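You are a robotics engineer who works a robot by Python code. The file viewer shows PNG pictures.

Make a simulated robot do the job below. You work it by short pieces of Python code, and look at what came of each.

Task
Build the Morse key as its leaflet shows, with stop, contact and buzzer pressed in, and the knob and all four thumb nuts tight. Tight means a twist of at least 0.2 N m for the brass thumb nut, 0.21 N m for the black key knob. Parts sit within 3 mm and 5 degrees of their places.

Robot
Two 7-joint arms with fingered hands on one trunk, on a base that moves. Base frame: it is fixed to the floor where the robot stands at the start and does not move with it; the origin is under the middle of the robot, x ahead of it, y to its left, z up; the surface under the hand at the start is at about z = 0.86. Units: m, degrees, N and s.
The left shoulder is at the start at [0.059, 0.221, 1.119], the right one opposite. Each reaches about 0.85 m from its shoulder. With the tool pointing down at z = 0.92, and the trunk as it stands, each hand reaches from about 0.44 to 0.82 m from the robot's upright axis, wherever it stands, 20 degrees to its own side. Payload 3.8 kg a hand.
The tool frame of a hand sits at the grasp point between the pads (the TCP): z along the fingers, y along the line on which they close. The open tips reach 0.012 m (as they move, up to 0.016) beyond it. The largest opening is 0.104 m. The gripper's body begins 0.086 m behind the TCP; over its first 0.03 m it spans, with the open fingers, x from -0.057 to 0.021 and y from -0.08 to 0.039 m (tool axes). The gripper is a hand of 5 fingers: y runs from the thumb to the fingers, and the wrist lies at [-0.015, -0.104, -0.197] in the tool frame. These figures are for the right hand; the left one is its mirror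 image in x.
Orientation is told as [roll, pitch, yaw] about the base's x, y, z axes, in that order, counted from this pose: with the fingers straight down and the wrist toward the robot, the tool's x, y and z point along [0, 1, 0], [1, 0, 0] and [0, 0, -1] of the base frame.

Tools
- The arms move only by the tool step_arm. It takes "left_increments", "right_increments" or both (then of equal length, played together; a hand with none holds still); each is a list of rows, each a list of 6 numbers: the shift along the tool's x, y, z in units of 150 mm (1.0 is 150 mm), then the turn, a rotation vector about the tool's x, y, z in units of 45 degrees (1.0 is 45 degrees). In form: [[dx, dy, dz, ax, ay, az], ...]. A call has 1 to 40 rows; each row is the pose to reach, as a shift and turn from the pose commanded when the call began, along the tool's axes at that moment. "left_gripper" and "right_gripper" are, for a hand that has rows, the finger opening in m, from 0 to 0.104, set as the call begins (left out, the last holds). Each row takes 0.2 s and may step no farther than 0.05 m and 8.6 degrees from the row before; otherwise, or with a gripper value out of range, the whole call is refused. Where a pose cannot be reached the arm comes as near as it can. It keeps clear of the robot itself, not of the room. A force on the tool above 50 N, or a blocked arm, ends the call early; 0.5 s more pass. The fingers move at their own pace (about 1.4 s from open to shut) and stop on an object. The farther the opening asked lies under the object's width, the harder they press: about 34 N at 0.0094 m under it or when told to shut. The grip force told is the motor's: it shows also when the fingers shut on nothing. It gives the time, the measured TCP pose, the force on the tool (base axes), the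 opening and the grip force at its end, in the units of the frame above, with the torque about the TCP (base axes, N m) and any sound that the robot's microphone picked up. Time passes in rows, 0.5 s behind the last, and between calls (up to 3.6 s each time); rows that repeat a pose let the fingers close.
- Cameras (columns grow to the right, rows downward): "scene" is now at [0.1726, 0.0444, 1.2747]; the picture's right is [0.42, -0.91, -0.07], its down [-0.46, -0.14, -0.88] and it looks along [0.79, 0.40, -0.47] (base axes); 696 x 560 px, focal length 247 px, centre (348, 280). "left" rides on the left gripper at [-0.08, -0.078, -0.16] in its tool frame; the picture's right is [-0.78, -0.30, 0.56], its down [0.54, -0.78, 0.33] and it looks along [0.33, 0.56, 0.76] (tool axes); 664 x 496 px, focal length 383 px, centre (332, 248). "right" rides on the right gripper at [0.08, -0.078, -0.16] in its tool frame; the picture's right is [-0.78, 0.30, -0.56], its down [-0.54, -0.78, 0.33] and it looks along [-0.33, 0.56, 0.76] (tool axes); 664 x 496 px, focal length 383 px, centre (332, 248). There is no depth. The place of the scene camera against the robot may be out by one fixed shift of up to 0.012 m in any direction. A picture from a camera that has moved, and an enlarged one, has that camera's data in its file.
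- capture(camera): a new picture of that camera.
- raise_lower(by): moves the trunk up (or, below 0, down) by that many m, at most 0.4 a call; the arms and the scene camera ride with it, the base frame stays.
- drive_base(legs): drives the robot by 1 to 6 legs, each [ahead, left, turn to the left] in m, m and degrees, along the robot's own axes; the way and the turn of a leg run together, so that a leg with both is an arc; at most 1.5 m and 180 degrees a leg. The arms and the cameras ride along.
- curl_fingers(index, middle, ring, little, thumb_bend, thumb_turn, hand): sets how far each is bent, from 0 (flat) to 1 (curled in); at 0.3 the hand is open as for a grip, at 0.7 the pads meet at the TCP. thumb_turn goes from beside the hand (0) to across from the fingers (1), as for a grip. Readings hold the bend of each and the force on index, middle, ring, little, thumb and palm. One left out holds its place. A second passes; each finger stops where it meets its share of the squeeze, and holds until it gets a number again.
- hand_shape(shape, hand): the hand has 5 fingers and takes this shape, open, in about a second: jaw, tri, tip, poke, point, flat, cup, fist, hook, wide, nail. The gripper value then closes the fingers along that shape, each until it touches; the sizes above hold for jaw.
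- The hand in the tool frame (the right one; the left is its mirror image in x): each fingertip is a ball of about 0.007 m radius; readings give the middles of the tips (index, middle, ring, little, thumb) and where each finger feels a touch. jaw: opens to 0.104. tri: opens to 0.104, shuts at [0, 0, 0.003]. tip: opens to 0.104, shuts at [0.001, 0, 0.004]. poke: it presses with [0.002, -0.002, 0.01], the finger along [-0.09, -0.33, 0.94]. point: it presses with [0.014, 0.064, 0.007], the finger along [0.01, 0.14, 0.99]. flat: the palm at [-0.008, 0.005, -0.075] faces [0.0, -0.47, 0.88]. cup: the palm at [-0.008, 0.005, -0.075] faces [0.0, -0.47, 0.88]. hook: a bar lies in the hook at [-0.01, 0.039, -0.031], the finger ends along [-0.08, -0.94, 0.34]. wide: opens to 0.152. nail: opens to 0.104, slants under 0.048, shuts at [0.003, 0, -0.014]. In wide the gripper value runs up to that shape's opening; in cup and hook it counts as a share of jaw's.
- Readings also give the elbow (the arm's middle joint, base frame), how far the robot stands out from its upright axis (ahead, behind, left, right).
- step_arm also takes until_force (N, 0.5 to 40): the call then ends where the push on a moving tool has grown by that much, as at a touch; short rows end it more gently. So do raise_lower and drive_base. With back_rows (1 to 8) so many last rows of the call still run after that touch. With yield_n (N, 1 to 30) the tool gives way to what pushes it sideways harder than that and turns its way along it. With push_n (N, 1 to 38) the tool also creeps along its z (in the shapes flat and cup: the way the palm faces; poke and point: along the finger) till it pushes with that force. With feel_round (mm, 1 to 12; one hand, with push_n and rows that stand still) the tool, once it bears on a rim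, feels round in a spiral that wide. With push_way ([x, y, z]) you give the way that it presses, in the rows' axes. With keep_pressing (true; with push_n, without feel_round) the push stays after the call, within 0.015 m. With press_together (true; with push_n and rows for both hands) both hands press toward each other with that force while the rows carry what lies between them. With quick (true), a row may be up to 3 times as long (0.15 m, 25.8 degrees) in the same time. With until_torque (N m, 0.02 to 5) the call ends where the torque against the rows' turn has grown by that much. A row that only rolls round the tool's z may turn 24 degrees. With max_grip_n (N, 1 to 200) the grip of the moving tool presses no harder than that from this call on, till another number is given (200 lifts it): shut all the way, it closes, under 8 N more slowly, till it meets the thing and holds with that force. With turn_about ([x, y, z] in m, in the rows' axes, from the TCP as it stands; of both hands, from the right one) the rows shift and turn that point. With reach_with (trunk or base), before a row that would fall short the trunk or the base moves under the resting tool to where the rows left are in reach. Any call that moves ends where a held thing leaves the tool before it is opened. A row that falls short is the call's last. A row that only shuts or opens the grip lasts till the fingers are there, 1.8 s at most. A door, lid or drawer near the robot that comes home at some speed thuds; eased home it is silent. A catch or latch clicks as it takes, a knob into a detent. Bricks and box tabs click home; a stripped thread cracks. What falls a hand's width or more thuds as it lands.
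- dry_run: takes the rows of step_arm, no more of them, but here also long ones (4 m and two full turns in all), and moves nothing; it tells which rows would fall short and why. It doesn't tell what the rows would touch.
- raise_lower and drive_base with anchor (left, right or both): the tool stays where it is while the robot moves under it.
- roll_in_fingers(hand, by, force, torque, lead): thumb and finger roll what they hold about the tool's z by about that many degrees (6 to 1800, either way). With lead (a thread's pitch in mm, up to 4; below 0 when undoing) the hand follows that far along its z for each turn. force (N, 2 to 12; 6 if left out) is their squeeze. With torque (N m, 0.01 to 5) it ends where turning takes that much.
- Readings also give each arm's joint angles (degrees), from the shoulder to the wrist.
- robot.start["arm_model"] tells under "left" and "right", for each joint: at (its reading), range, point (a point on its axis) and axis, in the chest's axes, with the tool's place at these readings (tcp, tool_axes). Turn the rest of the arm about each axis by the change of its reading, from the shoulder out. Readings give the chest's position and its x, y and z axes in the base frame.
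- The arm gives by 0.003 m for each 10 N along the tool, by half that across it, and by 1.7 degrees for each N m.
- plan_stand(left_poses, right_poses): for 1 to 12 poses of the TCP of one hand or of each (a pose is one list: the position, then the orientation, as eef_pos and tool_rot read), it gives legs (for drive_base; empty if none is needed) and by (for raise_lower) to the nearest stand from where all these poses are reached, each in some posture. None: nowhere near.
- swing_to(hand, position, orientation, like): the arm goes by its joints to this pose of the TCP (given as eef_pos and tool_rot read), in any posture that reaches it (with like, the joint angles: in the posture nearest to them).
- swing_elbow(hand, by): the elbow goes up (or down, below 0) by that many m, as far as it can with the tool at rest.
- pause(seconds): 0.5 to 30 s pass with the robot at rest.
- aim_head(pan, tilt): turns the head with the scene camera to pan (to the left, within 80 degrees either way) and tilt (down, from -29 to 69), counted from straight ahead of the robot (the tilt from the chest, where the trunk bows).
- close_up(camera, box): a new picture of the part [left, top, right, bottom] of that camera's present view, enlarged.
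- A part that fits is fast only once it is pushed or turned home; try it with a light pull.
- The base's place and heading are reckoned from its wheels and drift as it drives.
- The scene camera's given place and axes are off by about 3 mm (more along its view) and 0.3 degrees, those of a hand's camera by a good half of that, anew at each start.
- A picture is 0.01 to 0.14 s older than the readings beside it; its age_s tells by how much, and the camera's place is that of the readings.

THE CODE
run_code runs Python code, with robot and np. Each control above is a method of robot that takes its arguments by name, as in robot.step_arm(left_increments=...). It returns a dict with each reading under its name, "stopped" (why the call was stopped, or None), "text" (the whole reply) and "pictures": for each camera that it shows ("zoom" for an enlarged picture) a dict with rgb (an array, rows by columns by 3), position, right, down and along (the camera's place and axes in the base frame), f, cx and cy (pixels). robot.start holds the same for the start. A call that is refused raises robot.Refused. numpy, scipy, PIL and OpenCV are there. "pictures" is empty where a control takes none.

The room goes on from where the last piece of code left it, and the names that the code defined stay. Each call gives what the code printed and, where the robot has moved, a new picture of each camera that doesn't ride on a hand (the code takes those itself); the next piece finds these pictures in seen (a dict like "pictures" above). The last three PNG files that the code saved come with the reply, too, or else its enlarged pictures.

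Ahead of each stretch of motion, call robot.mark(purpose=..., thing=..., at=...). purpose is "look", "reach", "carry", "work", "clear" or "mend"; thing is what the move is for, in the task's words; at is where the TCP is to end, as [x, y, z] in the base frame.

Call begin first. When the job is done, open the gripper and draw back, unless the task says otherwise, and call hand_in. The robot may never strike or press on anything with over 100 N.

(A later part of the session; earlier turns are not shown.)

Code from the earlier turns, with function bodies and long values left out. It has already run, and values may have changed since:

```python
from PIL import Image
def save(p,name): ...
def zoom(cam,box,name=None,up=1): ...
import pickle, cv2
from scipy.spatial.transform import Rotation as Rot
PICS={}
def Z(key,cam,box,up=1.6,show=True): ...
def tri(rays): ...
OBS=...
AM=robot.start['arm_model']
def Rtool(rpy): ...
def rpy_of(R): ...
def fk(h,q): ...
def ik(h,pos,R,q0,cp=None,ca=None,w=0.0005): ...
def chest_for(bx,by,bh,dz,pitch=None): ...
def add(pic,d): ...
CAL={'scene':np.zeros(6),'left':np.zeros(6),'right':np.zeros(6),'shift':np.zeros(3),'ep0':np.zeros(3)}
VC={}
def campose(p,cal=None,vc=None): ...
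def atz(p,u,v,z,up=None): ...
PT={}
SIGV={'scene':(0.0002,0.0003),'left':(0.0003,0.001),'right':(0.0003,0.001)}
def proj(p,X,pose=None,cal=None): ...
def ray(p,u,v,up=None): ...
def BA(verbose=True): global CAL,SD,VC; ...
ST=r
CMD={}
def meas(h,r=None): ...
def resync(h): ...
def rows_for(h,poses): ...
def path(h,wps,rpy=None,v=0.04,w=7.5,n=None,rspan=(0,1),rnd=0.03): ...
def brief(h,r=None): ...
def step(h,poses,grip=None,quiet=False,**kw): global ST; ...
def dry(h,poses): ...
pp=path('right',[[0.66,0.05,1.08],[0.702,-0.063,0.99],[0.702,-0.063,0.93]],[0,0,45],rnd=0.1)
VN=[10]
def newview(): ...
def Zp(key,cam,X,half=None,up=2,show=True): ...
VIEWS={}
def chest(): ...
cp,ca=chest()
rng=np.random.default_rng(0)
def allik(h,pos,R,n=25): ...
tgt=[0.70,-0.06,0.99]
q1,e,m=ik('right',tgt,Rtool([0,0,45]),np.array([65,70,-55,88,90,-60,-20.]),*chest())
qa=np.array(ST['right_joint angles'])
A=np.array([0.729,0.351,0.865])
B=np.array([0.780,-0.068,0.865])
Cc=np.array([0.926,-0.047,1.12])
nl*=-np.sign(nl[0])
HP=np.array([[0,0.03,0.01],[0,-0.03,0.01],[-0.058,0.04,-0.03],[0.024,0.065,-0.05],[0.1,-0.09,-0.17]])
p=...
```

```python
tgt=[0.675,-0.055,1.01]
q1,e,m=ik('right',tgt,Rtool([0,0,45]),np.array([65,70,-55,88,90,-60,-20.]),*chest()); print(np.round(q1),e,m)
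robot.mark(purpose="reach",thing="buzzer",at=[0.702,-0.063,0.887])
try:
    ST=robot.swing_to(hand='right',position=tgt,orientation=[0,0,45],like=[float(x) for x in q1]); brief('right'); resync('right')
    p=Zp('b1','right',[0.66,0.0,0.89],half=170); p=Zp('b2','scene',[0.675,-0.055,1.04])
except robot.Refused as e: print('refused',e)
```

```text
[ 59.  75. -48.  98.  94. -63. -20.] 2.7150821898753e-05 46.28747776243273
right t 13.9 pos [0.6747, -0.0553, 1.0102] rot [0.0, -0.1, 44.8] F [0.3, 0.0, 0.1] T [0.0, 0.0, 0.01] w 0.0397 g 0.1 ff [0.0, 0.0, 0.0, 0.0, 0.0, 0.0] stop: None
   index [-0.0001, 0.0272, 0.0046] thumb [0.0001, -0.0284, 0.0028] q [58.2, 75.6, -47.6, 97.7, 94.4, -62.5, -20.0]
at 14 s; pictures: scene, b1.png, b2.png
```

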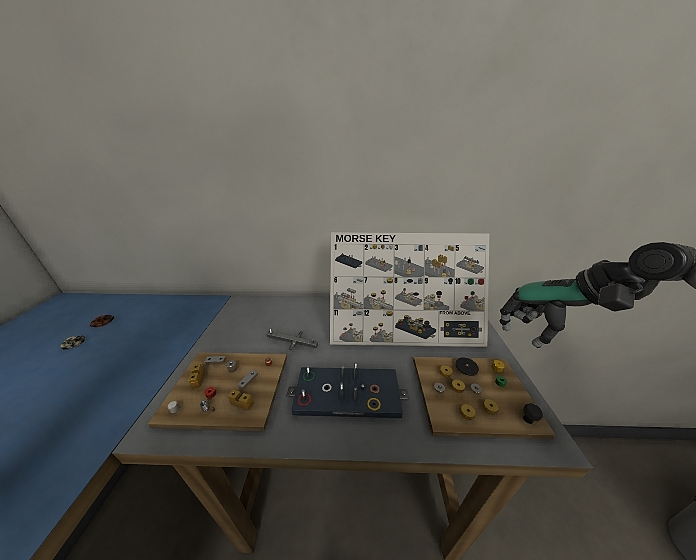

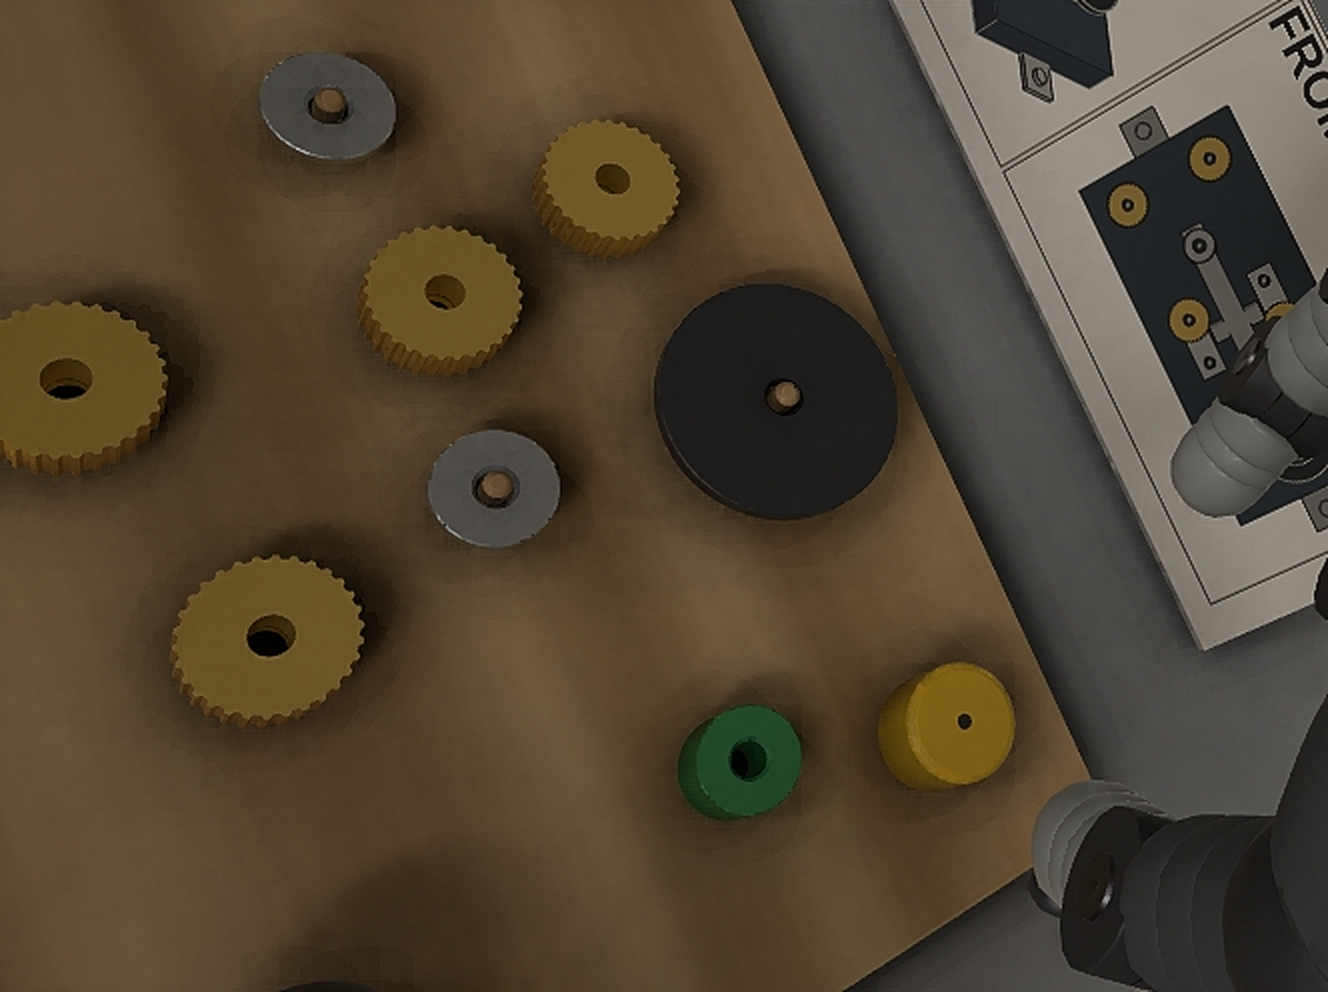

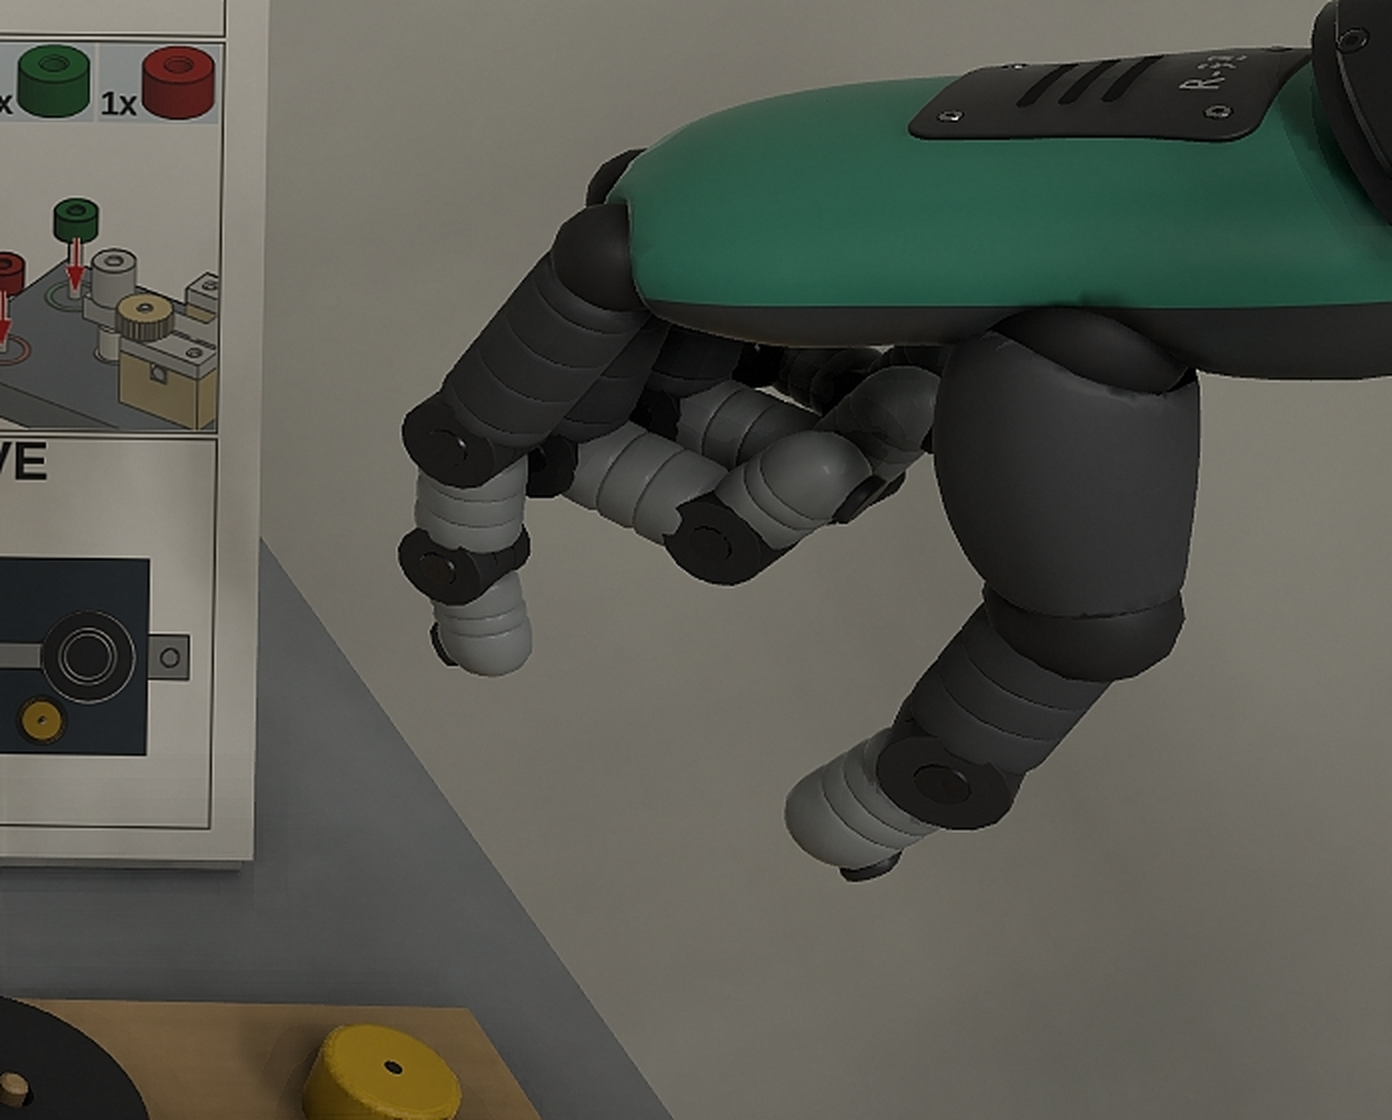

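```python
from scipy.ndimage import map_coordinates, gaussian_filter
def toolplane(p,h,u,v,x=0.0):
    o,d=ray(p,u,v); P,R=p['tcp'][h]; o=R.T@(o-P); d=R.T@d; return o+d*(x-o[0])/d[0]
for n,uv,x in (('itip',(489,635),0),('iDIP',(438,570),0.008),('iPIP',(447,443),0.012),('iMCP',(600,255),0.006),('ttip',(828,822),0),('tIP',(941,784),0.009),('tMCP',(1085,600),0),('mDIP',(708,541),-0.003),('mtip',(822,478),-0.009),('nail',(850,878),0),('inail',(445,662),0)):
    print(n,np.round(toolplane(PICS['b2'],'right',*uv,x)*1000,1))
def fitcirc(p,X0,r,search=0.0012,fixr=False,arc=None,axis=(0,0,1),pol=0,n=90,iters=3,sig=1.0):
    """fit a circle (normal axis, plane through X0) to the picture's edges. pol: +1 brighter inside, -1 darker inside"""
    if '_g' not in p: p['_g']=gaussian_filter(np.sqrt(p['rgb'].astype(float)),(sig,sig,0))
    G=p['_g']; X=np.array(X0,float); ax=np.array(axis,float); ax/=np.linalg.norm(ax)
    e1=np.array([1,0,0.])-ax*ax[0]; e1/=np.linalg.norm(e1); e2=np.cross(ax,e1)
    th=np.radians(np.linspace(0,360,n,endpoint=False) if arc is None else np.concatenate([np.linspace(a,b,max(3,int(n*(b-a)/360))) for a,b in arc]))
    D=np.outer(np.cos(th),e1)+np.outer(np.sin(th),e2); pose=campose(p)
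    for it in range(iters):
        s=np.linspace(-search,search,41)*(1 if it==0 else 0.6)
        uv=proj(p,X+D[:,None,:]*(r+s)[None,:,None],pose)-0.5
        V=np.stack([map_coordinates(G[...,c],[uv[...,1],uv[...,0]],order=1,mode='nearest') for c in range(3)],-1)
        g=np.gradient(V,axis=1); m=np.linalg.norm(g,axis=-1) if pol==0 else np.maximum(-pol*g.sum(-1),0)
        j=m[:,1:-1].argmax(1)+1; I=np.arange(len(th)); a,b,c=m[I,j-1],m[I,j],m[I,j+1]
        off=s[j]+np.clip((a-c)/(2*(a-2*b+c)-1e-9),-1,1)*(s[1]-s[0]); w0=np.minimum(b/np.median(b),1.0)
        A=np.c_[np.cos(th),np.sin(th)] if fixr else np.c_[np.cos(th),np.sin(th),np.ones(len(th))]
        w=w0.copy()
        for k in range(15):
            x=np.linalg.lstsq(A*w[:,None],off*w,rcond=None)[0]; res=off-A@x; w=w0/np.sqrt(1+(res/0.0001)**4) if k>5 else w0/np.sqrt(1+(res/0.0002)**2)
        X=X+e1*x[0]+e2*x[1]
        if not fixr: r=r+x[2]
    return X,r,float(np.mean(np.abs(res)<0.00015))
def circ_obs(pic,key,r,X0=None,store=True,**kw):
    p=PICS[pic]; X0=PT[key] if X0 is None else X0
    if X0 is PT.get(key) and pic in OBS.get(key,{}): X0=atz(p,*OBS[key][pic],X0[2])
    X,rr,q=fitcirc(p,X0,r,**kw); uv=proj(p,X)*p['up']
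    print(pic,key,'r %.2f q %.2f'%(rr*1000,q),'moved',np.round((X-X0)[:2]*1000,2),np.round(uv,1))
    if store and q>0.5: OBS.setdefault(key,{})[pic]=tuple(uv)
    return X,rr,q
def overlay(pic,circles=(),pts=(),lines=(),name=None,crop=None,up=None):
    p=PICS[pic]; up=up or p['up']; im=cv2.resize(p['rgb'],None,fx=up,fy=up,interpolation=cv2.INTER_CUBIC)
    im=np.ascontiguousarray((255*(im/255.)**0.7).astype(np.uint8))
    for c in circles:
        X,r=c[0],c[1]; col=c[2] if len(c)>2 else (255,0,255)
        for t in np.linspace(0,2*np.pi,48,endpoint=False):
            u=proj(p,np.array(X)+r*np.array([np.cos(t),np.sin(t),0]))*up-0.5; cv2.circle(im,(int(round(u[0])),int(round(u[1]))),1,col,-1)
    for X in pts:
        u=proj(p,np.array(X))*up-0.5; cv2.drawMarker(im,(int(round(u[0])),int(round(u[1]))),(0,255,0),cv2.MARKER_CROSS,12,1)
    for L in lines:
        u=np.round(proj(p,np.array(L))*up-0.5).astype(np.int32); cv2.polylines(im,[u],False,(0,255,255),1,cv2.LINE_AA)
    if crop: im=im[crop[1]:crop[3],crop[0]:crop[2]]
    Image.fromarray(im).save((name or pic+'_o')+'.png')
add('a1',{'nutB':(75,227),'wash2':(187,456),'disc':(508,225),'buzz':(796,574),'gcol':(552,700),'rtBR':(976,609),'nutA':(246,5)}); del OBS['nutA']['a1']
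add('b1',{'nutA':(612,179),'nutB':(445,292),'nutC':(66,379),'nutD':(271,636),'wash1':(328,106),'wash2':(495,487),'disc':(783,397),'buzz':(964,721),'gcol':(748,759)})
add('a2',{'nutB':(104,1033),'disc':(208,806),'buzz':(591,782),'gcol':(624,973),'rtBR':(666,724)})
BA()
for pic in ('s_board','l_board','s2_board'):
    for k,r in (('white',.010),('copper',.010),('yellow',.0135),('green',.0135),('red',.0135)): circ_obs(pic,k,r,search=0.001)
for k in ('white','copper','yellow','cFL','cFR','cBL','cBR','cFRb','stop','buzz','contact','rtBR'): print(k,PT[k],np.round(SD[k]*1000,1))
```

```text
itip [ 0.  22.5  2.3]
iDIP [  8.   31.3 -10.3]
iPIP [ 12.   36.2 -36.6]
iMCP [  6.  28. -77.]
ttip [  0.  -30.5   3.7]
tIP [  9.  -41.5 -18.7]
tMCP [ -0.  -44.6 -53.1]
mDIP [ -3.    0.6 -32.1]
mtip [ -9.   -8.2 -48.1]
nail [  0.  -36.3  11.3]
inail [ 0.  27.  11.7]
chi2 153.2 n 510 par 237
scene [ 2.6 -0.   3. ] [-0.08  0.    0.03] sd [1.5 2.6 2.1] intr [-0.0013  0.0018] [0.0024 0.002 ]
left [-0.4  0.4 -0.5] [-0.05 -0.33  0.08] sd [1.4 1.4 2.1] intr [-0.0066 -0.0061] [0.0043 0.0028]
right [-1.5 -0.3 -1.6] [ 0.19 -0.17 -0.02] sd [1.2 1.1 1.9] intr [ 0.0023 -0.0001] [0.0042 0.003 ]
shift [ 3.5 -0.3 -1.5] ep0 [ 0.0021  0.003  -0.0013]
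big: [('l2_lt', 'spring', 0.5), ('l_board', 'leafBL', 0.65), ('l_lt', 'cap1b', 0.6), ('l_lt', 'ltFR', 0.87), ('l_lt', 'ltBR', 0.7), ('l_lt', 'levT', 1.12), ('l_lt', 'levP', 0.78), ('s2_lever', 'levP', 0.65)]
s_board white r 9.91 q 0.62 moved [0.21 0.21] [472.6 504.2]
s_board copper r 9.96 q 0.73 moved [ 0.12 -0.02] [957.3 577.6]
s_board yellow r 13.48 q 0.90 moved [0.07 0.1 ] [891.6 695.6]
s_board green r 13.37 q 0.49 moved [-0.11 -0.06] [339.  393.4]
s_board red r 13.47 q 0.52 moved [ 0.15 -0.09] [220.8 563.7]
l_board white r 10.20 q 0.57 moved [0.13 0.02] [432.7 617.7]
l_board copper r 10.06 q 0.44 moved [ 0.06 -0.05] [799.1 292.7]
l_board yellow r 13.60 q 0.56 moved [0.17 0.15] [886.9 374.1]
l_board green r 13.47 q 0.39 moved [-0.31  0.18] [231.9 683.2]
l_board red r 13.60 q 0.53 moved [-0.09  0.12] [351.7 811.6]
s2_board white r 9.91 q 0.82 moved [-0.06  0.08] [442.5 509.2]
s2_board copper r 9.81 q 0.68 moved [ 0.24 -0.12] [1018.7  521.9]
s2_board yellow r 13.34 q 0.70 moved [ 0.25 -0.13] [1008.9  704.7]
s2_board green r 13.39 q 0.61 moved [0.07 0.14] [226.4 368.6]
s2_board red r 13.48 q 0.76 moved [ 0.08 -0.2 ] [172.2 651.7]
white [0.5883 0.3289 0.8791] [1.2 1.1 1.8]
copper [0.6011 0.2255 0.8791] [1.2 1.  1.8]
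yellow [0.5657 0.225  0.8791] [1.2 1.  1.8]
cFL [0.5279 0.3876 0.8791] [1.3 1.2 1.8]
cFR [0.5551 0.1676 0.8791] [1.2 1.  1.8]
cBL [0.6327 0.4009 0.8791] [1.2 1.1 1.8]
cBR [0.6599 0.1804 0.8791] [1.1 1.  1.8]
cFRb [0.5553 0.1675 0.8615] [1.2 1.  1.8]
stop [0.4962 0.6221 0.892 ] [1.5 1.4 1.8]
buzz [ 0.7018 -0.0585  0.8915] [1.  1.  1.9]
contact [0.6343 0.4828 0.8912] [1.4 1.2 1.9]
rtBR [ 0.7357 -0.0894  0.8755] [1.  1.  1.8]
at 14 s; pictures: none, as the robot has not moved
```

```python
def go(h,wps,rpy=None,grip=None,check=True,quiet=False,pk={},**kw):
    pp=path(h,wps,rpy,**pk)
    if check:
        t=robot.dry_run(**{h+'_increments':rows_for(h,pp)})['text']
        if 'fall short' in t.split('\n')[0] and 'no ' not in t.split('\n')[0][:12]: print('NOT MOVED:',t); return None
    return step(h,pp,grip,quiet,**kw)
print(robot.dry_run(right_increments=[[0,0,0.1,0,0,0]])['text'])
r=go('right',[[0.7018,-0.0585,0.945],[0.7018,-0.0585,0.912]],[0,0,45],pk=dict(v=0.03))
p=Zp('c1','right',PT['buzz'],half=110); p=Zp('c2','scene',PT['buzz'])
overlay('c1',pts=[PT['buzz'],PT['gcol'],PT['disc'],PT['rtBR']],name='c1')
```

```text
every row is in reach
right fingertips at the last pose, as now bent (base frame): [[0.694, -0.036, 0.991], [0.679, -0.063, 1.042], [0.688, -0.078, 1.05], [0.695, -0.086, 1.057], [0.655, -0.075, 0.992]]
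right t 15.3 pos [0.7038, -0.0571, 0.91] rot [0.1, 0.0, 45.3] F [-0.1, 0.1, -0.3] T [0.0, 0.0, 0.0] w 0.0397 g 0.0 ff [0.0, 0.0, 0.1, 0.1, 0.0, 0.0] stop: None
   index [-0.0001, 0.0272, 0.0046] thumb [0.0001, -0.0284, 0.0028] q [51.4, 67.5, -50.6, 86.7, 91.6, -53.9, -28.4]
   | right joints allow a turn about the tool's z of: [200.0, -80.0]
at 15 s; pictures: scene, c2.png, c1.png
```

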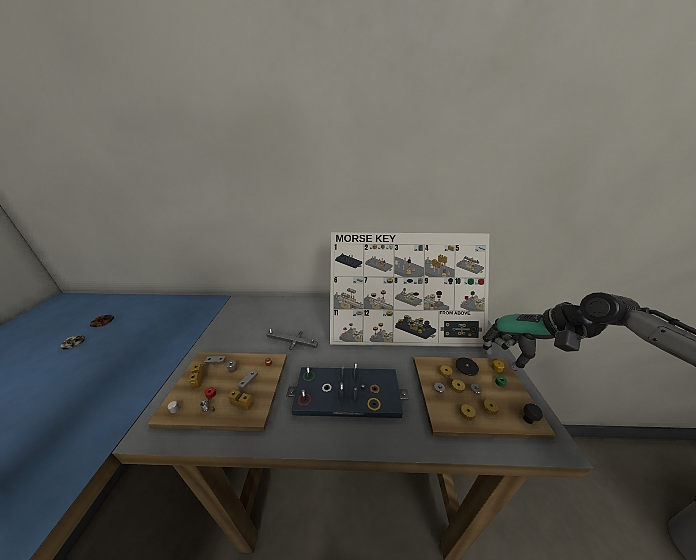

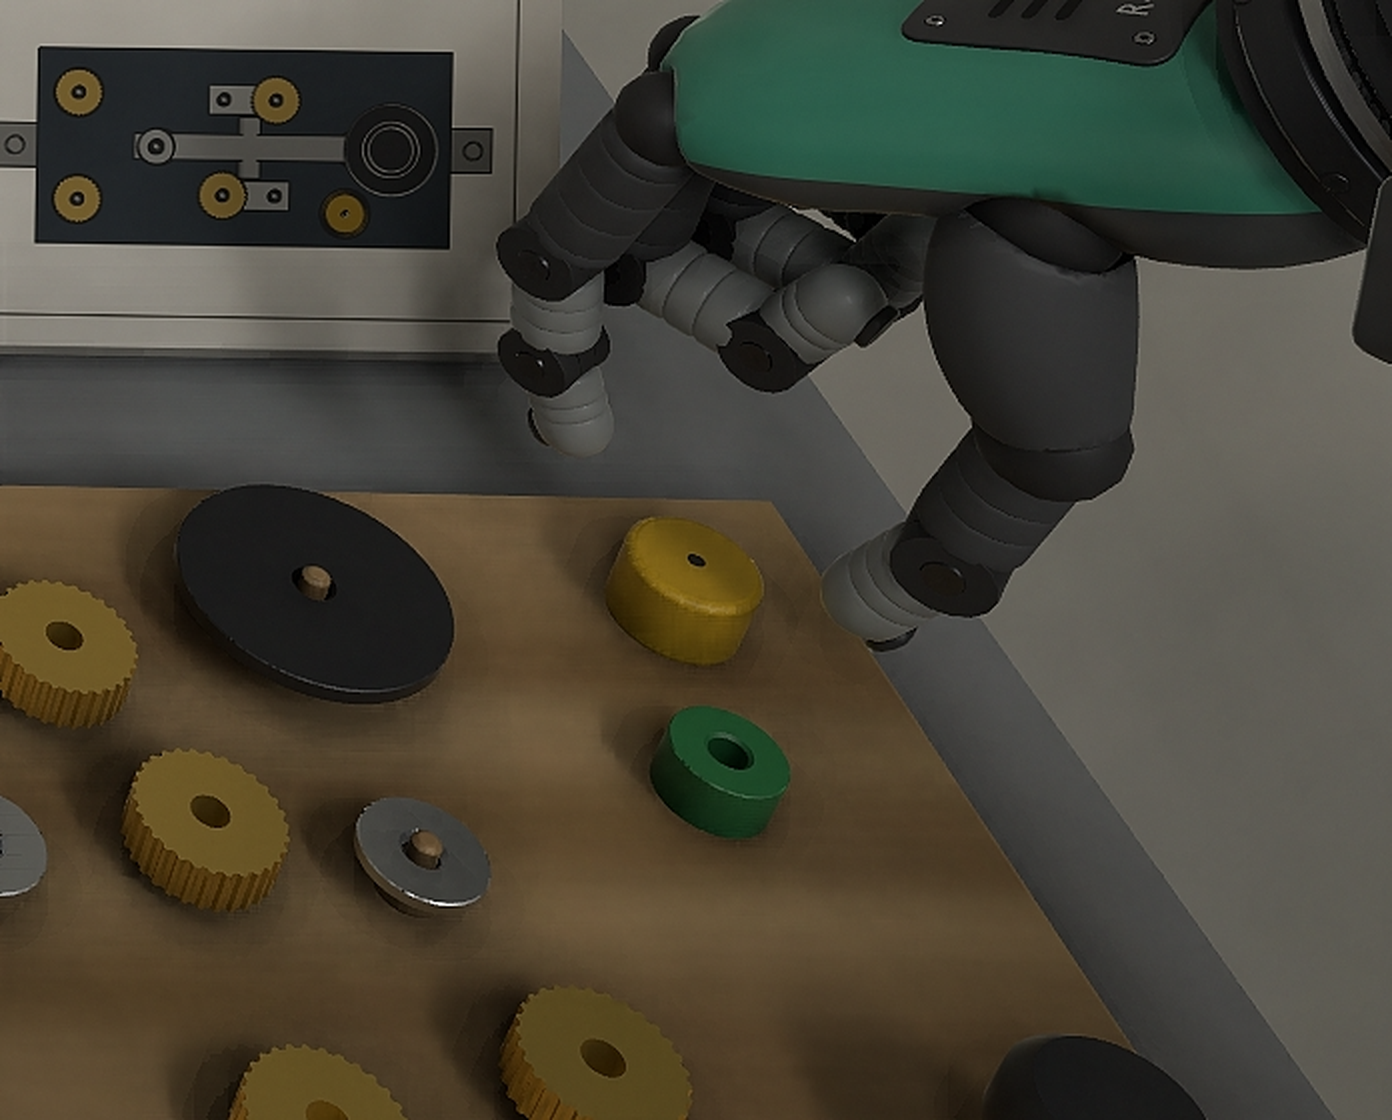

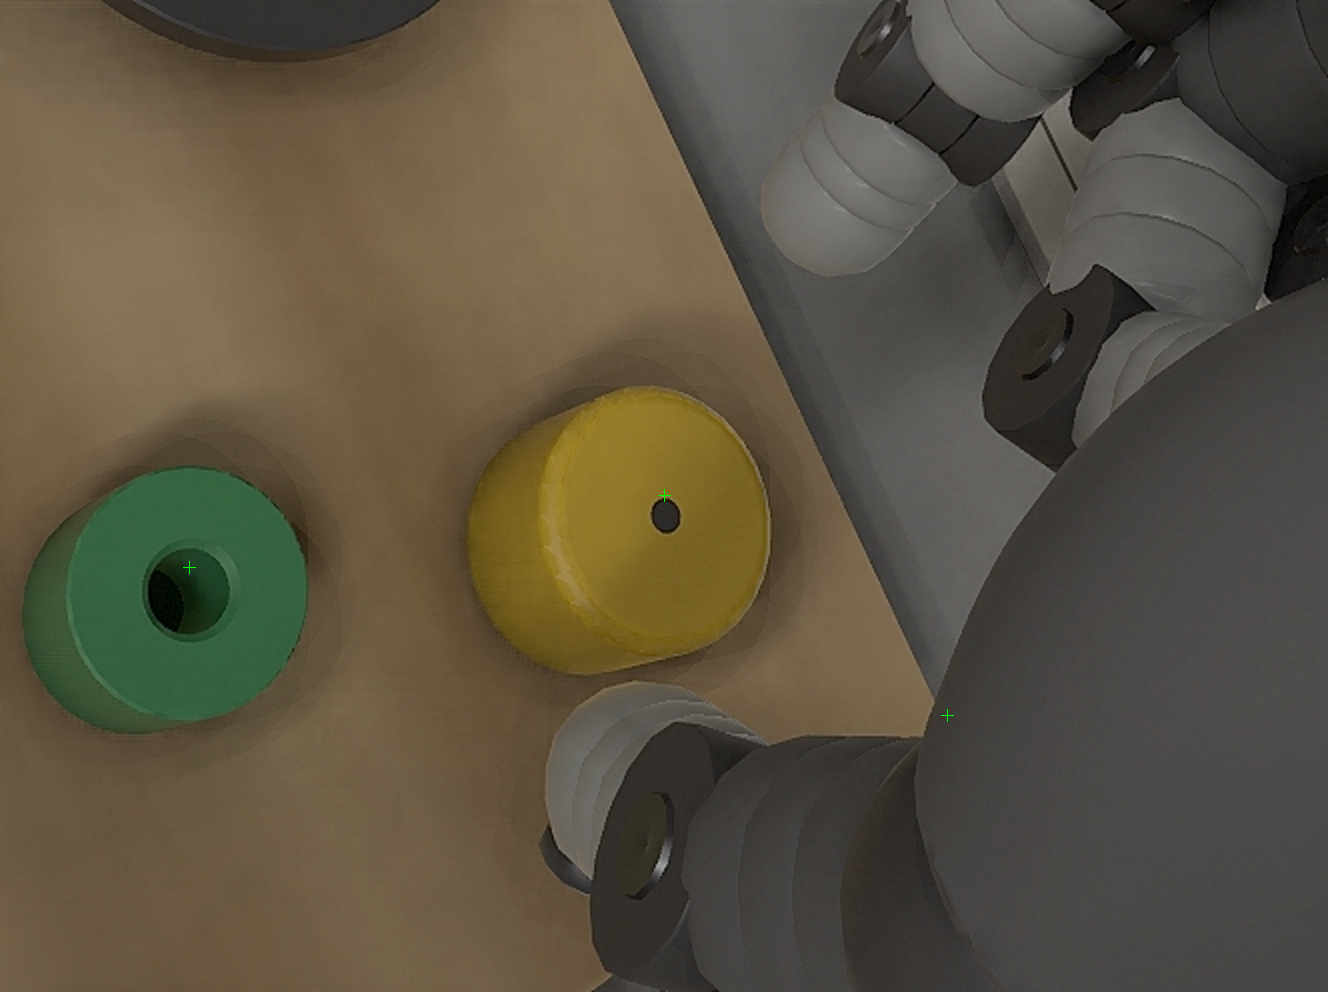

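```python
add('c1',{'buzz':(666,516),'gcol':(190,590)})
add('c2',{'buzz':(696,560),'gcol':(730,750),'disc':(315,584),'nutA':(64,635),'nutB':(210,811),'nutD':(603,1058),'rtBR':(771,501)})
SIGV['left']=SIGV['right']=(0.0008,0.002); SIGV['scene']=(0.0003,0.0005)
BA()
for v in VC: print(v,np.round(VC[v][:3]*1000,1),np.round(np.degrees(VC[v][3:]),2))
def camtool(p,h):
    """camera pose in the tool frame (mount as calibrated)"""
    q=dict(p); q['view']=None; o,R=campose(q); P,Rt=p['tcp'][h]; return Rt.T@(o-P),Rt.T@R
for k in ('a1','b1','c1'): print(camtool(PICS[k],'right'))
def sphere_outline(p,C,r,pose):
    o,R=pose; d=C-o; d/=np.linalg.norm(d); e1=np.cross(d,[0,0,1.]); e1/=np.linalg.norm(e1); e2=np.cross(d,e1)
    t=np.linspace(0,2*np.pi,40); return C+r*(np.outer(np.cos(t),e1)+np.outer(np.sin(t),e2))
def truetcp(p,h):
    """tool pose implied by the fitted pose of this hand's camera"""
    o,R=campose(p); oc,Rc_=camtool(p,h); Rt=R@Rc_.T; return o-Rt@oc,Rt
P,Rt=truetcp(PICS['c1'],'right'); print(P,rpy_of(Rt),PT['buzz'])
ft=np.array(ST['right_fingertips'])
for k in ('c1','c2'):
    overlay(k,lines=[sphere_outline(PICS[k],P+Rt@ft[i],0.008,campose(PICS[k])) for i in (0,1,4)],pts=[PT['buzz']]+[P+Rt@ft[i] for i in (0,1,4)],crop=(400,100,1100,950))
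```

```text
chi2 139.4 n 540 par 249
scene [2.1 0.  2.7] [-0.08  0.05  0.03] sd [1.9 2.7 2.7] intr [-0.0007  0.0021] [0.0026 0.0022]
left [-0.2  0.1 -0.5] [ 0.01 -0.26  0.07] sd [1.4 1.4 2.1] intr [-0.0048 -0.0057] [0.0045 0.003 ]
right [-1.  -0.7 -0.7] [ 0.11 -0.15 -0.06] sd [1.3 1.2 1.9] intr [ 0.0016 -0.0006] [0.0045 0.0032]
shift [ 3.8 -1.  -1.7] ep0 [ 0.0021  0.0029 -0.0012]
big: [('l_board', 'leafBL', 0.63), ('l_lt', 'cap1b', 0.61), ('l_lt', 'ltFR', 0.87), ('l_lt', 'ltBR', 0.7), ('l_lt', 'levT', 1.1), ('l_lt', 'levP', 0.75), ('s2_lever', 'levP', 0.65), ('s_lt', 'levT', 0.5)]
l0 [-0.4  0.   0.6] [ 0.07 -0.05  0.01]
l1 [ 0.4  0.1 -0.5] [ 0.02  0.01 -0.01]
r0 [0.2 0.  0.1] [ 0.01 -0.02 -0.02]
r1 [ 0.4 -0.1 -0.2] [ 0.02 -0.03 -0.01]
s0 [ 0.  0. -0.] [-0.01  0.   -0.  ]
s1 [ 0. -0.  0.] [ 0.01 -0.01  0.  ]
rv3 [-0.6  0.4 -0.3] [0.02 0.05 0.04]
rv5 [-0.1 -1.2  0.3] [-0.06  0.    0.04]
sv4 [-0.  0. -0.] [-0.  0.  0.]
rv7 [ 0.1  0.7 -0. ] [ 0.01 -0.   -0.  ]
sv8 [-0.  0. -0.] [ 0.  0. -0.]
(array([ 0.0822, -0.0782, -0.1612]), array([[-0.7766, -0.535 , -0.3327],
       [ 0.2962, -0.7761,  0.5566],
       [-0.556 ,  0.3337,  0.7612]]))
(array([ 0.0829, -0.0774, -0.1601]), array([[-0.7768, -0.5352, -0.3318],
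       [ 0.2964, -0.7757,  0.5572],
       [-0.5556,  0.3345,  0.7612]]))
(array([ 0.083 , -0.0796, -0.1612]), array([[-0.7767, -0.5358, -0.3313],
       [ 0.2983, -0.776 ,  0.5557],
       [-0.5548,  0.3328,  0.7625]]))
[ 0.7039 -0.0564  0.91  ] [ 0.106  -0.0066 45.2974] [ 0.7026 -0.0595  0.8909]
at 15 s; pictures: c1_o.png, c2_o.png
```

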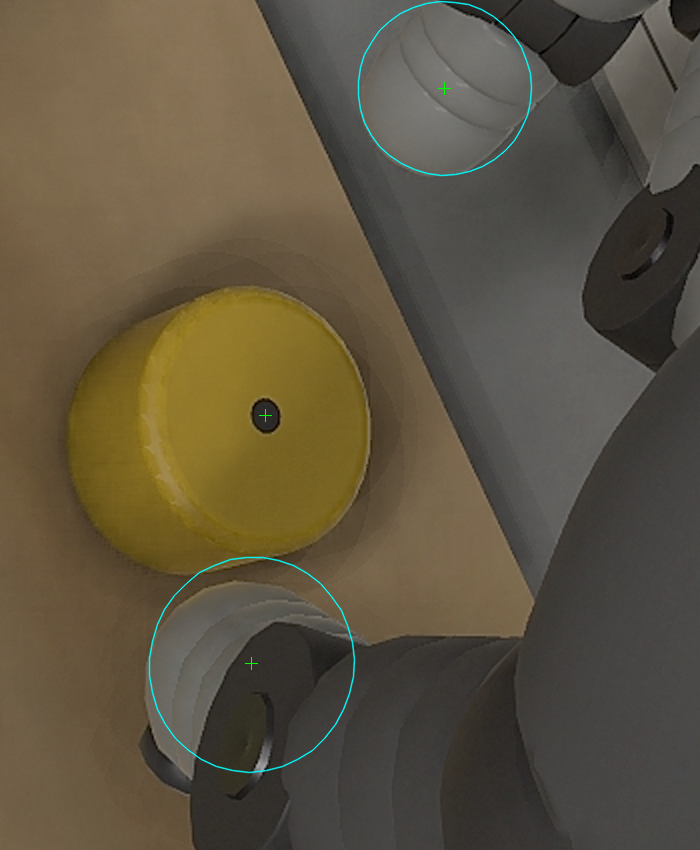

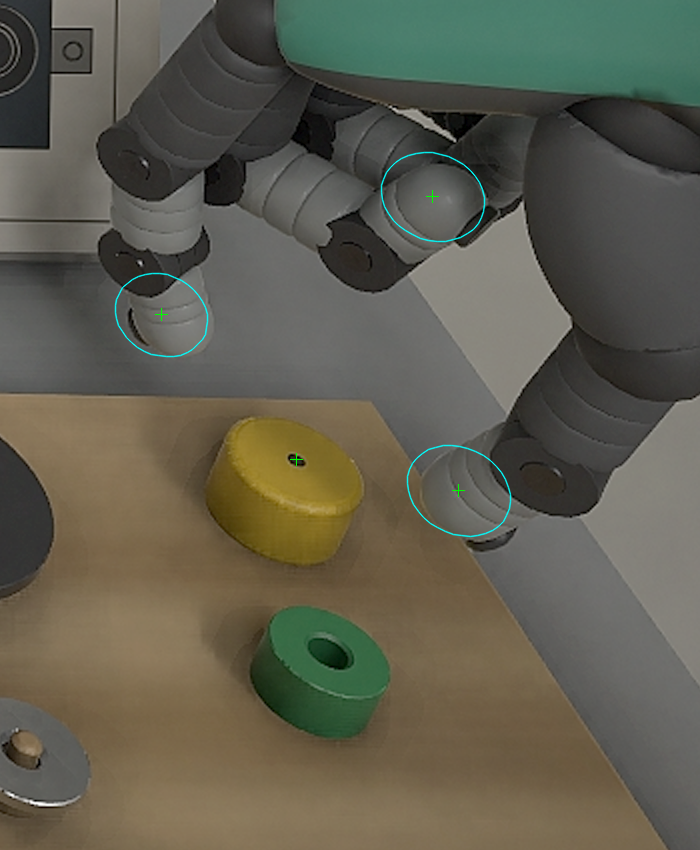

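```python
r=robot.capture(camera='right'); print(r.keys(), r['text']); print({k:v for k,v in r['pictures']['right'].items() if k!='rgb'}); print(PICS['c1']['position'],PICS['c1']['along'])
r=robot.dry_run(right_increments=[[0,0,0,0,0,0]]); print(r.keys(), r['text'])
for k in ('a1','b1','c1'):
    p=PICS[k]; P,Rt=p['tcp']['right']; print(k,Rt.T@(p['position']-P),Rt.T@p['along'],Rt.T@p['right'])
p=PICS['r_rt']; P,Rt=meas('right',robot.start); print(Rt.T@(p['position']-P),Rt.T@p['along'],Rt.T@p['right'])
p=PICS['r2_lever']; P,Rt=np.array([0.7241, 0.3185, 1.201]),Rtool([0,-0.2,8.6]); print(Rt.T@(p['position']-P),Rt.T@p['along'],Rt.T@p['right'])
p=PICS['l_lt']; P,Rt=meas('left',robot.start); print(Rt.T@(p['position']-P),Rt.T@p['along'],Rt.T@p['right'])
p=PICS['l2_lt']; P,Rt=np.array([0.3295, 0.6826, 1.2162]),Rtool([-0.1,0.1,8.7]); print(Rt.T@(p['position']-P),Rt.T@p['along'],Rt.T@p['right'])
print(ST['left_eef_pos'],ST['left_tool_rot'])
```

```text
dict_keys(['stopped', 'text', 'taken', 'pictures']) taken
{'position': array([ 0.5901, -0.0564,  1.0711]), 'right': array([ 0.7608, -0.3362,  0.5551]), 'down': array([-0.1673, -0.928 , -0.3329]), 'along': array([ 0.6271,  0.1603, -0.7623]), 'f': 382.7, 'cx': 332.0, 'cy': 248.0, 'age_s': 0.053}
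[ 0.5901 -0.0564  1.0711] [ 0.6271  0.1603 -0.7623]
dict_keys(['stopped', 'text', 'every row is in reach', 'right fingertips at the last pose, as now bent (base frame)', 'pictures']) every row is in reach
right fingertips at the last pose, as now bent (base frame): [[0.721, -0.039, 0.908], [0.706, -0.067, 0.959], [0.715, -0.081, 0.967], [0.722, -0.089, 0.974], [0.682, -0.078, 0.909]]
a1 [ 0.0807 -0.078  -0.161 ] [-0.3357  0.556   0.7604] [-0.7763  0.2941 -0.5577]
b1 [ 0.0815 -0.0772 -0.1599] [-0.3348  0.5565  0.7604] [-0.7764  0.2942 -0.5573]
c1 [ 0.0816 -0.0795 -0.161 ] [-0.3343  0.555   0.7617] [-0.7763  0.2962 -0.5565]
[ 0.0797 -0.0779 -0.16  ] [-0.3339  0.5557  0.7615] [-0.7757  0.2971 -0.5569]
[ 0.0821 -0.0779 -0.1616] [-0.3337  0.5552  0.7617] [-0.7749  0.2986 -0.5572]
[-0.0818 -0.0782 -0.1604] [0.3328 0.5551 0.7623] [-0.7774 -0.2961  0.5551]
[-0.0808 -0.0794 -0.1601] [0.3333 0.5559 0.7616] [-0.7759 -0.2972  0.5566]
[0.3295, 0.6826, 1.2162] [-0.1, 0.1, 8.7]
at 15 s; pictures: scene
```

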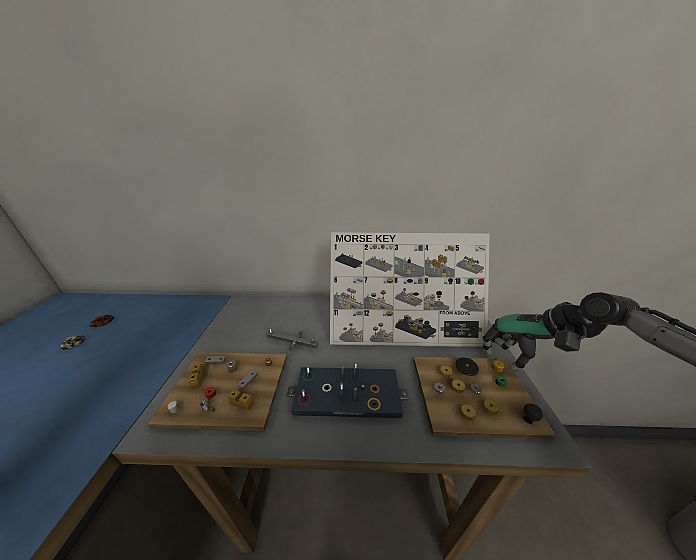

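```python
def _orth(r_,a_):
    a_=np.array(a_)/np.linalg.norm(a_); r_=np.array(r_)-a_*(np.array(r_)@a_); r_/=np.linalg.norm(r_); return np.array([r_,np.cross(a_,r_),a_]).T
MOUNT={'right':(np.array([0.0812,-0.0783,-0.1606]),_orth([-0.776,0.2962,-0.5566],[-0.334,0.5556,0.7614])),
       'left':(np.array([-0.0812,-0.0783,-0.1606]),_orth([-0.776,-0.2962,0.5566],[0.334,0.5556,0.7614]))}
def camtool(h):
    o,R=MOUNT[h]; c=CAL[h]; return o+R@c[:3],R@Rot.from_rotvec(c[3:]).as_matrix()
def truetcp(p):
    o,R=campose(p); oc,Rc_=camtool(p['cam']); Rt=R@Rc_.T; return o-Rt@oc,Rt
def cmd_from_dry(h):
    """the commanded pose as the planner has it, from dry_run's fingertips (dithered)"""
    ft=np.array(ST[h+'_fingertips']); R=CMD[h][1]; est=[]
    key=h+' fingertips at the last pose, as now bent (base frame)'
    for d in ([0,0,0],[.00033,.00033,-.00033],[-.00033,-.00033,-.00066]):
        d=np.array(d); r=robot.dry_run(**{h+'_increments':[list(map(float,R.T@d/0.15))+[0,0,0]]}); W=np.array(r[key])
        est.append((W-ft@R.T).mean(0)-d)
    return np.mean(est,0)
print(cmd_from_dry('right'),CMD['right'][0])
P,Rt=truetcp(PICS['c1']); print(P,rpy_of(Rt),PT['buzz'],Rt.T@(PT['buzz']-P),'tray',PT['rtBR'][2])
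off=P-CMD['right'][0]; print('off',off)
tgt=np.r_[PT['buzz'][:2],PT['rtBR'][2]+0.0138]+Rt@np.array([0,0.0004,0])-off
r=go('right',[tgt],pk=dict(v=0.012),grip=0.034,until_force=4)
p=Zp('d1','right',PT['buzz'],half=90); p=Zp('d2','scene',PT['buzz'],show=False)
overlay('d2',crop=(450,350,1000,800),name='d2')
```

```text
[ 0.7022 -0.0578  0.912 ] [ 0.7018 -0.0585  0.912 ]
[ 0.7027 -0.0571  0.9103] [ 0.1086  0.0216 45.2672] [ 0.7026 -0.0595  0.8909] [-0.0017 -0.0018  0.0194] tray 0.8749211943236158
off [ 0.0009  0.0014 -0.0017]
right t 16.6 pos [0.7022, -0.06, 0.8892] rot [0.1, 0.0, 45.3] F [0.2, 0.6, 0.6] T [-0.04, 0.01, -0.02] w 0.0344 g 0.2 ff [0.0, 0.0, 0.0, 0.1, 0.0, 0.0] stop: None
   index [0.0003, 0.025, 0.0043] thumb [-0.0008, -0.0246, 0.0032] q [49.4, 66.8, -50.9, 85.2, 91.8, -51.8, -30.3]
   | right joints allow a turn about the tool's z of: [200.0, -80.0]
at 17 s; pictures: scene, d1.png, d2.png
```

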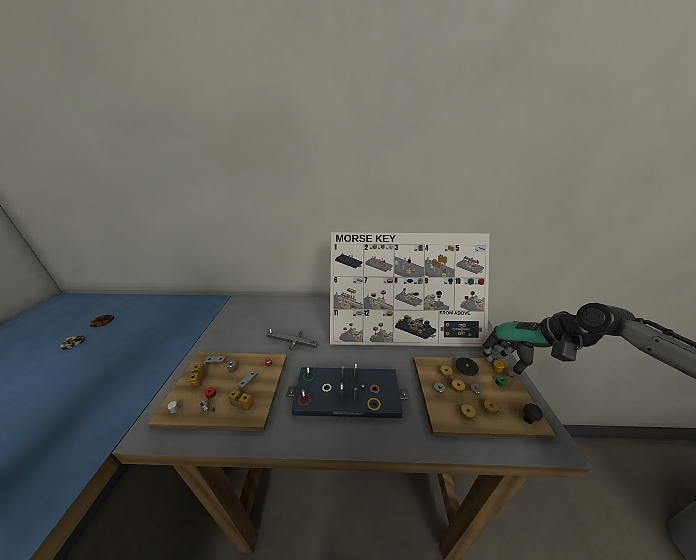

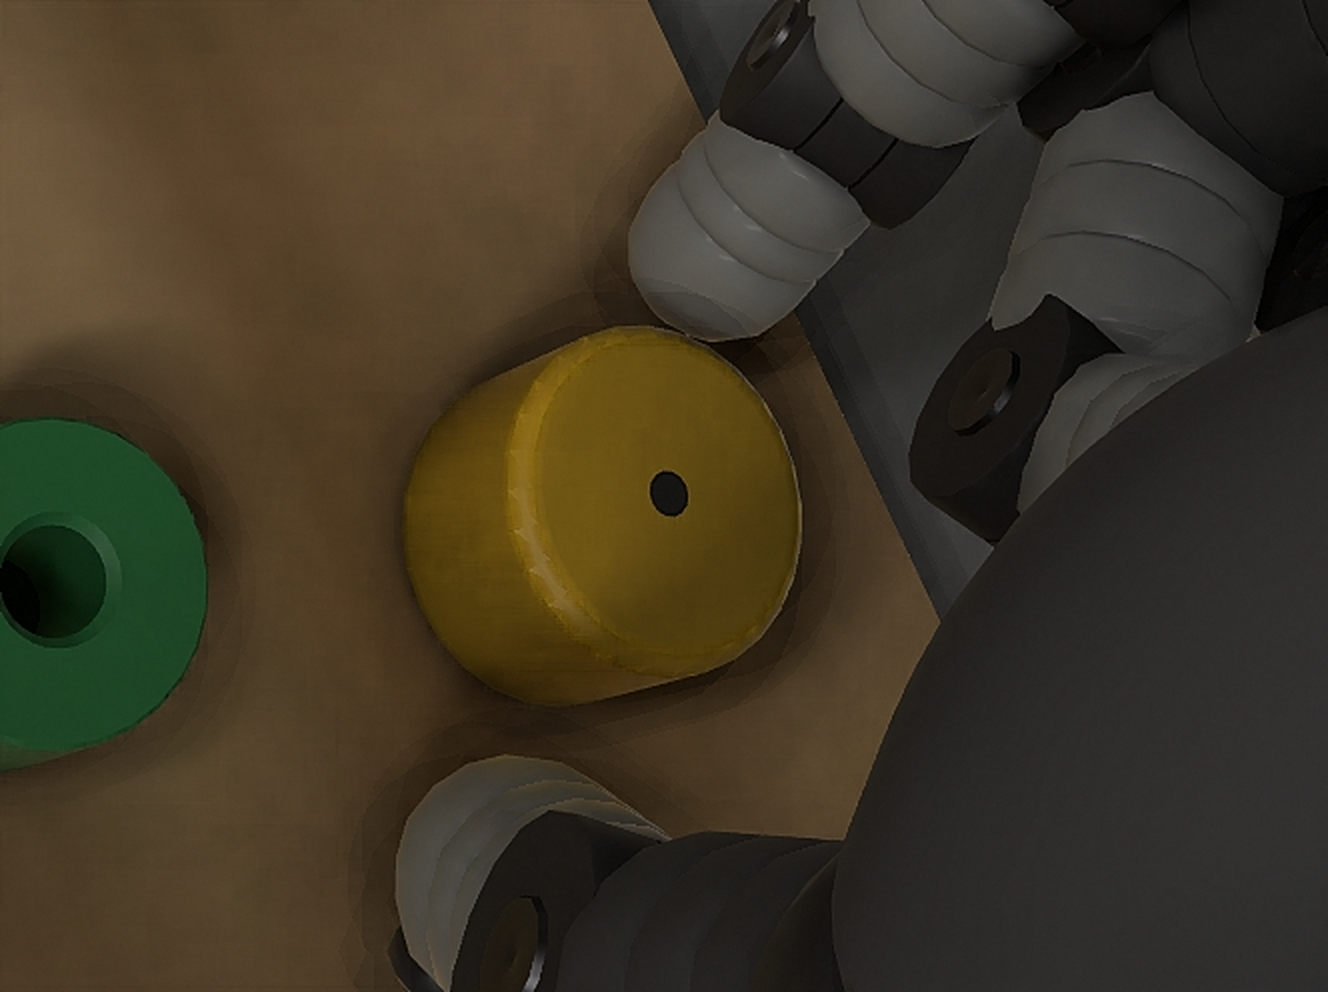

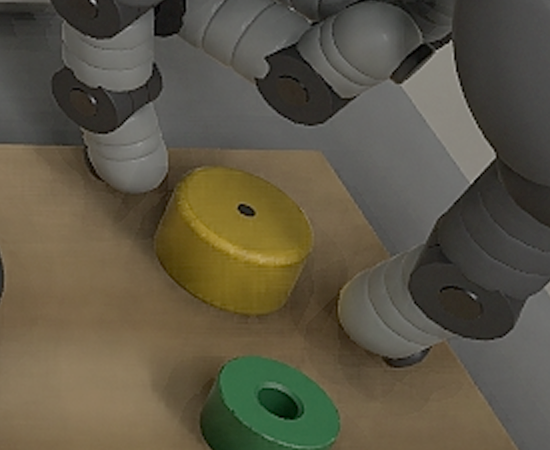

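```python
add('d1',{'buzz':(669,493),'gcol':(50,580)}); BA(False)
P,Rt=truetcp(PICS['d1']); print(P,Rt.T@(PT['buzz']-P),CMD['right'][0])
ft=np.array(ST['right_fingertips'])
bz=PT['buzz']; zt=PT['rtBR'][2]
overlay('d1',circles=[(bz-[0,0,.0012],.011),(np.r_[bz[:2],zt],.011)],lines=[sphere_outline(PICS['d1'],P+Rt@ft[i],0.0075,campose(PICS['d1'])) for i in (0,4)],pts=[P+Rt@ft[i] for i in (0,4)],crop=(300,100,1000,990))
def hold(h,n=1): return [CMD[h]]*n
r=step('right',hold('right'),grip=0.0,max_grip_n=20)
p=Zp('e1','right',PT['buzz'],half=90,show=False); overlay('e1',crop=(300,100,1000,990),pts=[bz])
```

```text
[ 0.7032 -0.0607  0.8883] [ 0.0013  0.0006 -0.0027] [ 0.7019 -0.0607  0.8904]
right t 18.1 pos [0.7021, -0.0597, 0.89] rot [0.1, 0.0, 45.3] F [1.8, 3.1, 0.6] T [0.01, -0.04, 0.0] w 0.0182 g 20.1 ff [19.2, 0.1, 0.0, 0.0, 17.1, 0.0] stop: None
   index [0.0008, 0.0164, 0.0042] thumb [-0.0006, -0.016, 0.0032] q [49.4, 66.8, -50.8, 85.3, 91.8, -51.7, -30.2]
   | left_mean force: [0.0, -0.24, -0.02]
   | right_mean force: [0.54, 0.56, -0.05]
   | right_touch: [[0.0003, 0.0119, 0.0045], -, -, -, [-0.0006, -0.0111, 0.0017]]
   | right joints allow a turn about the tool's z of: [200.0, -80.0]
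at 18 s; pictures: scene, d1_o.png, e1_o.png
```

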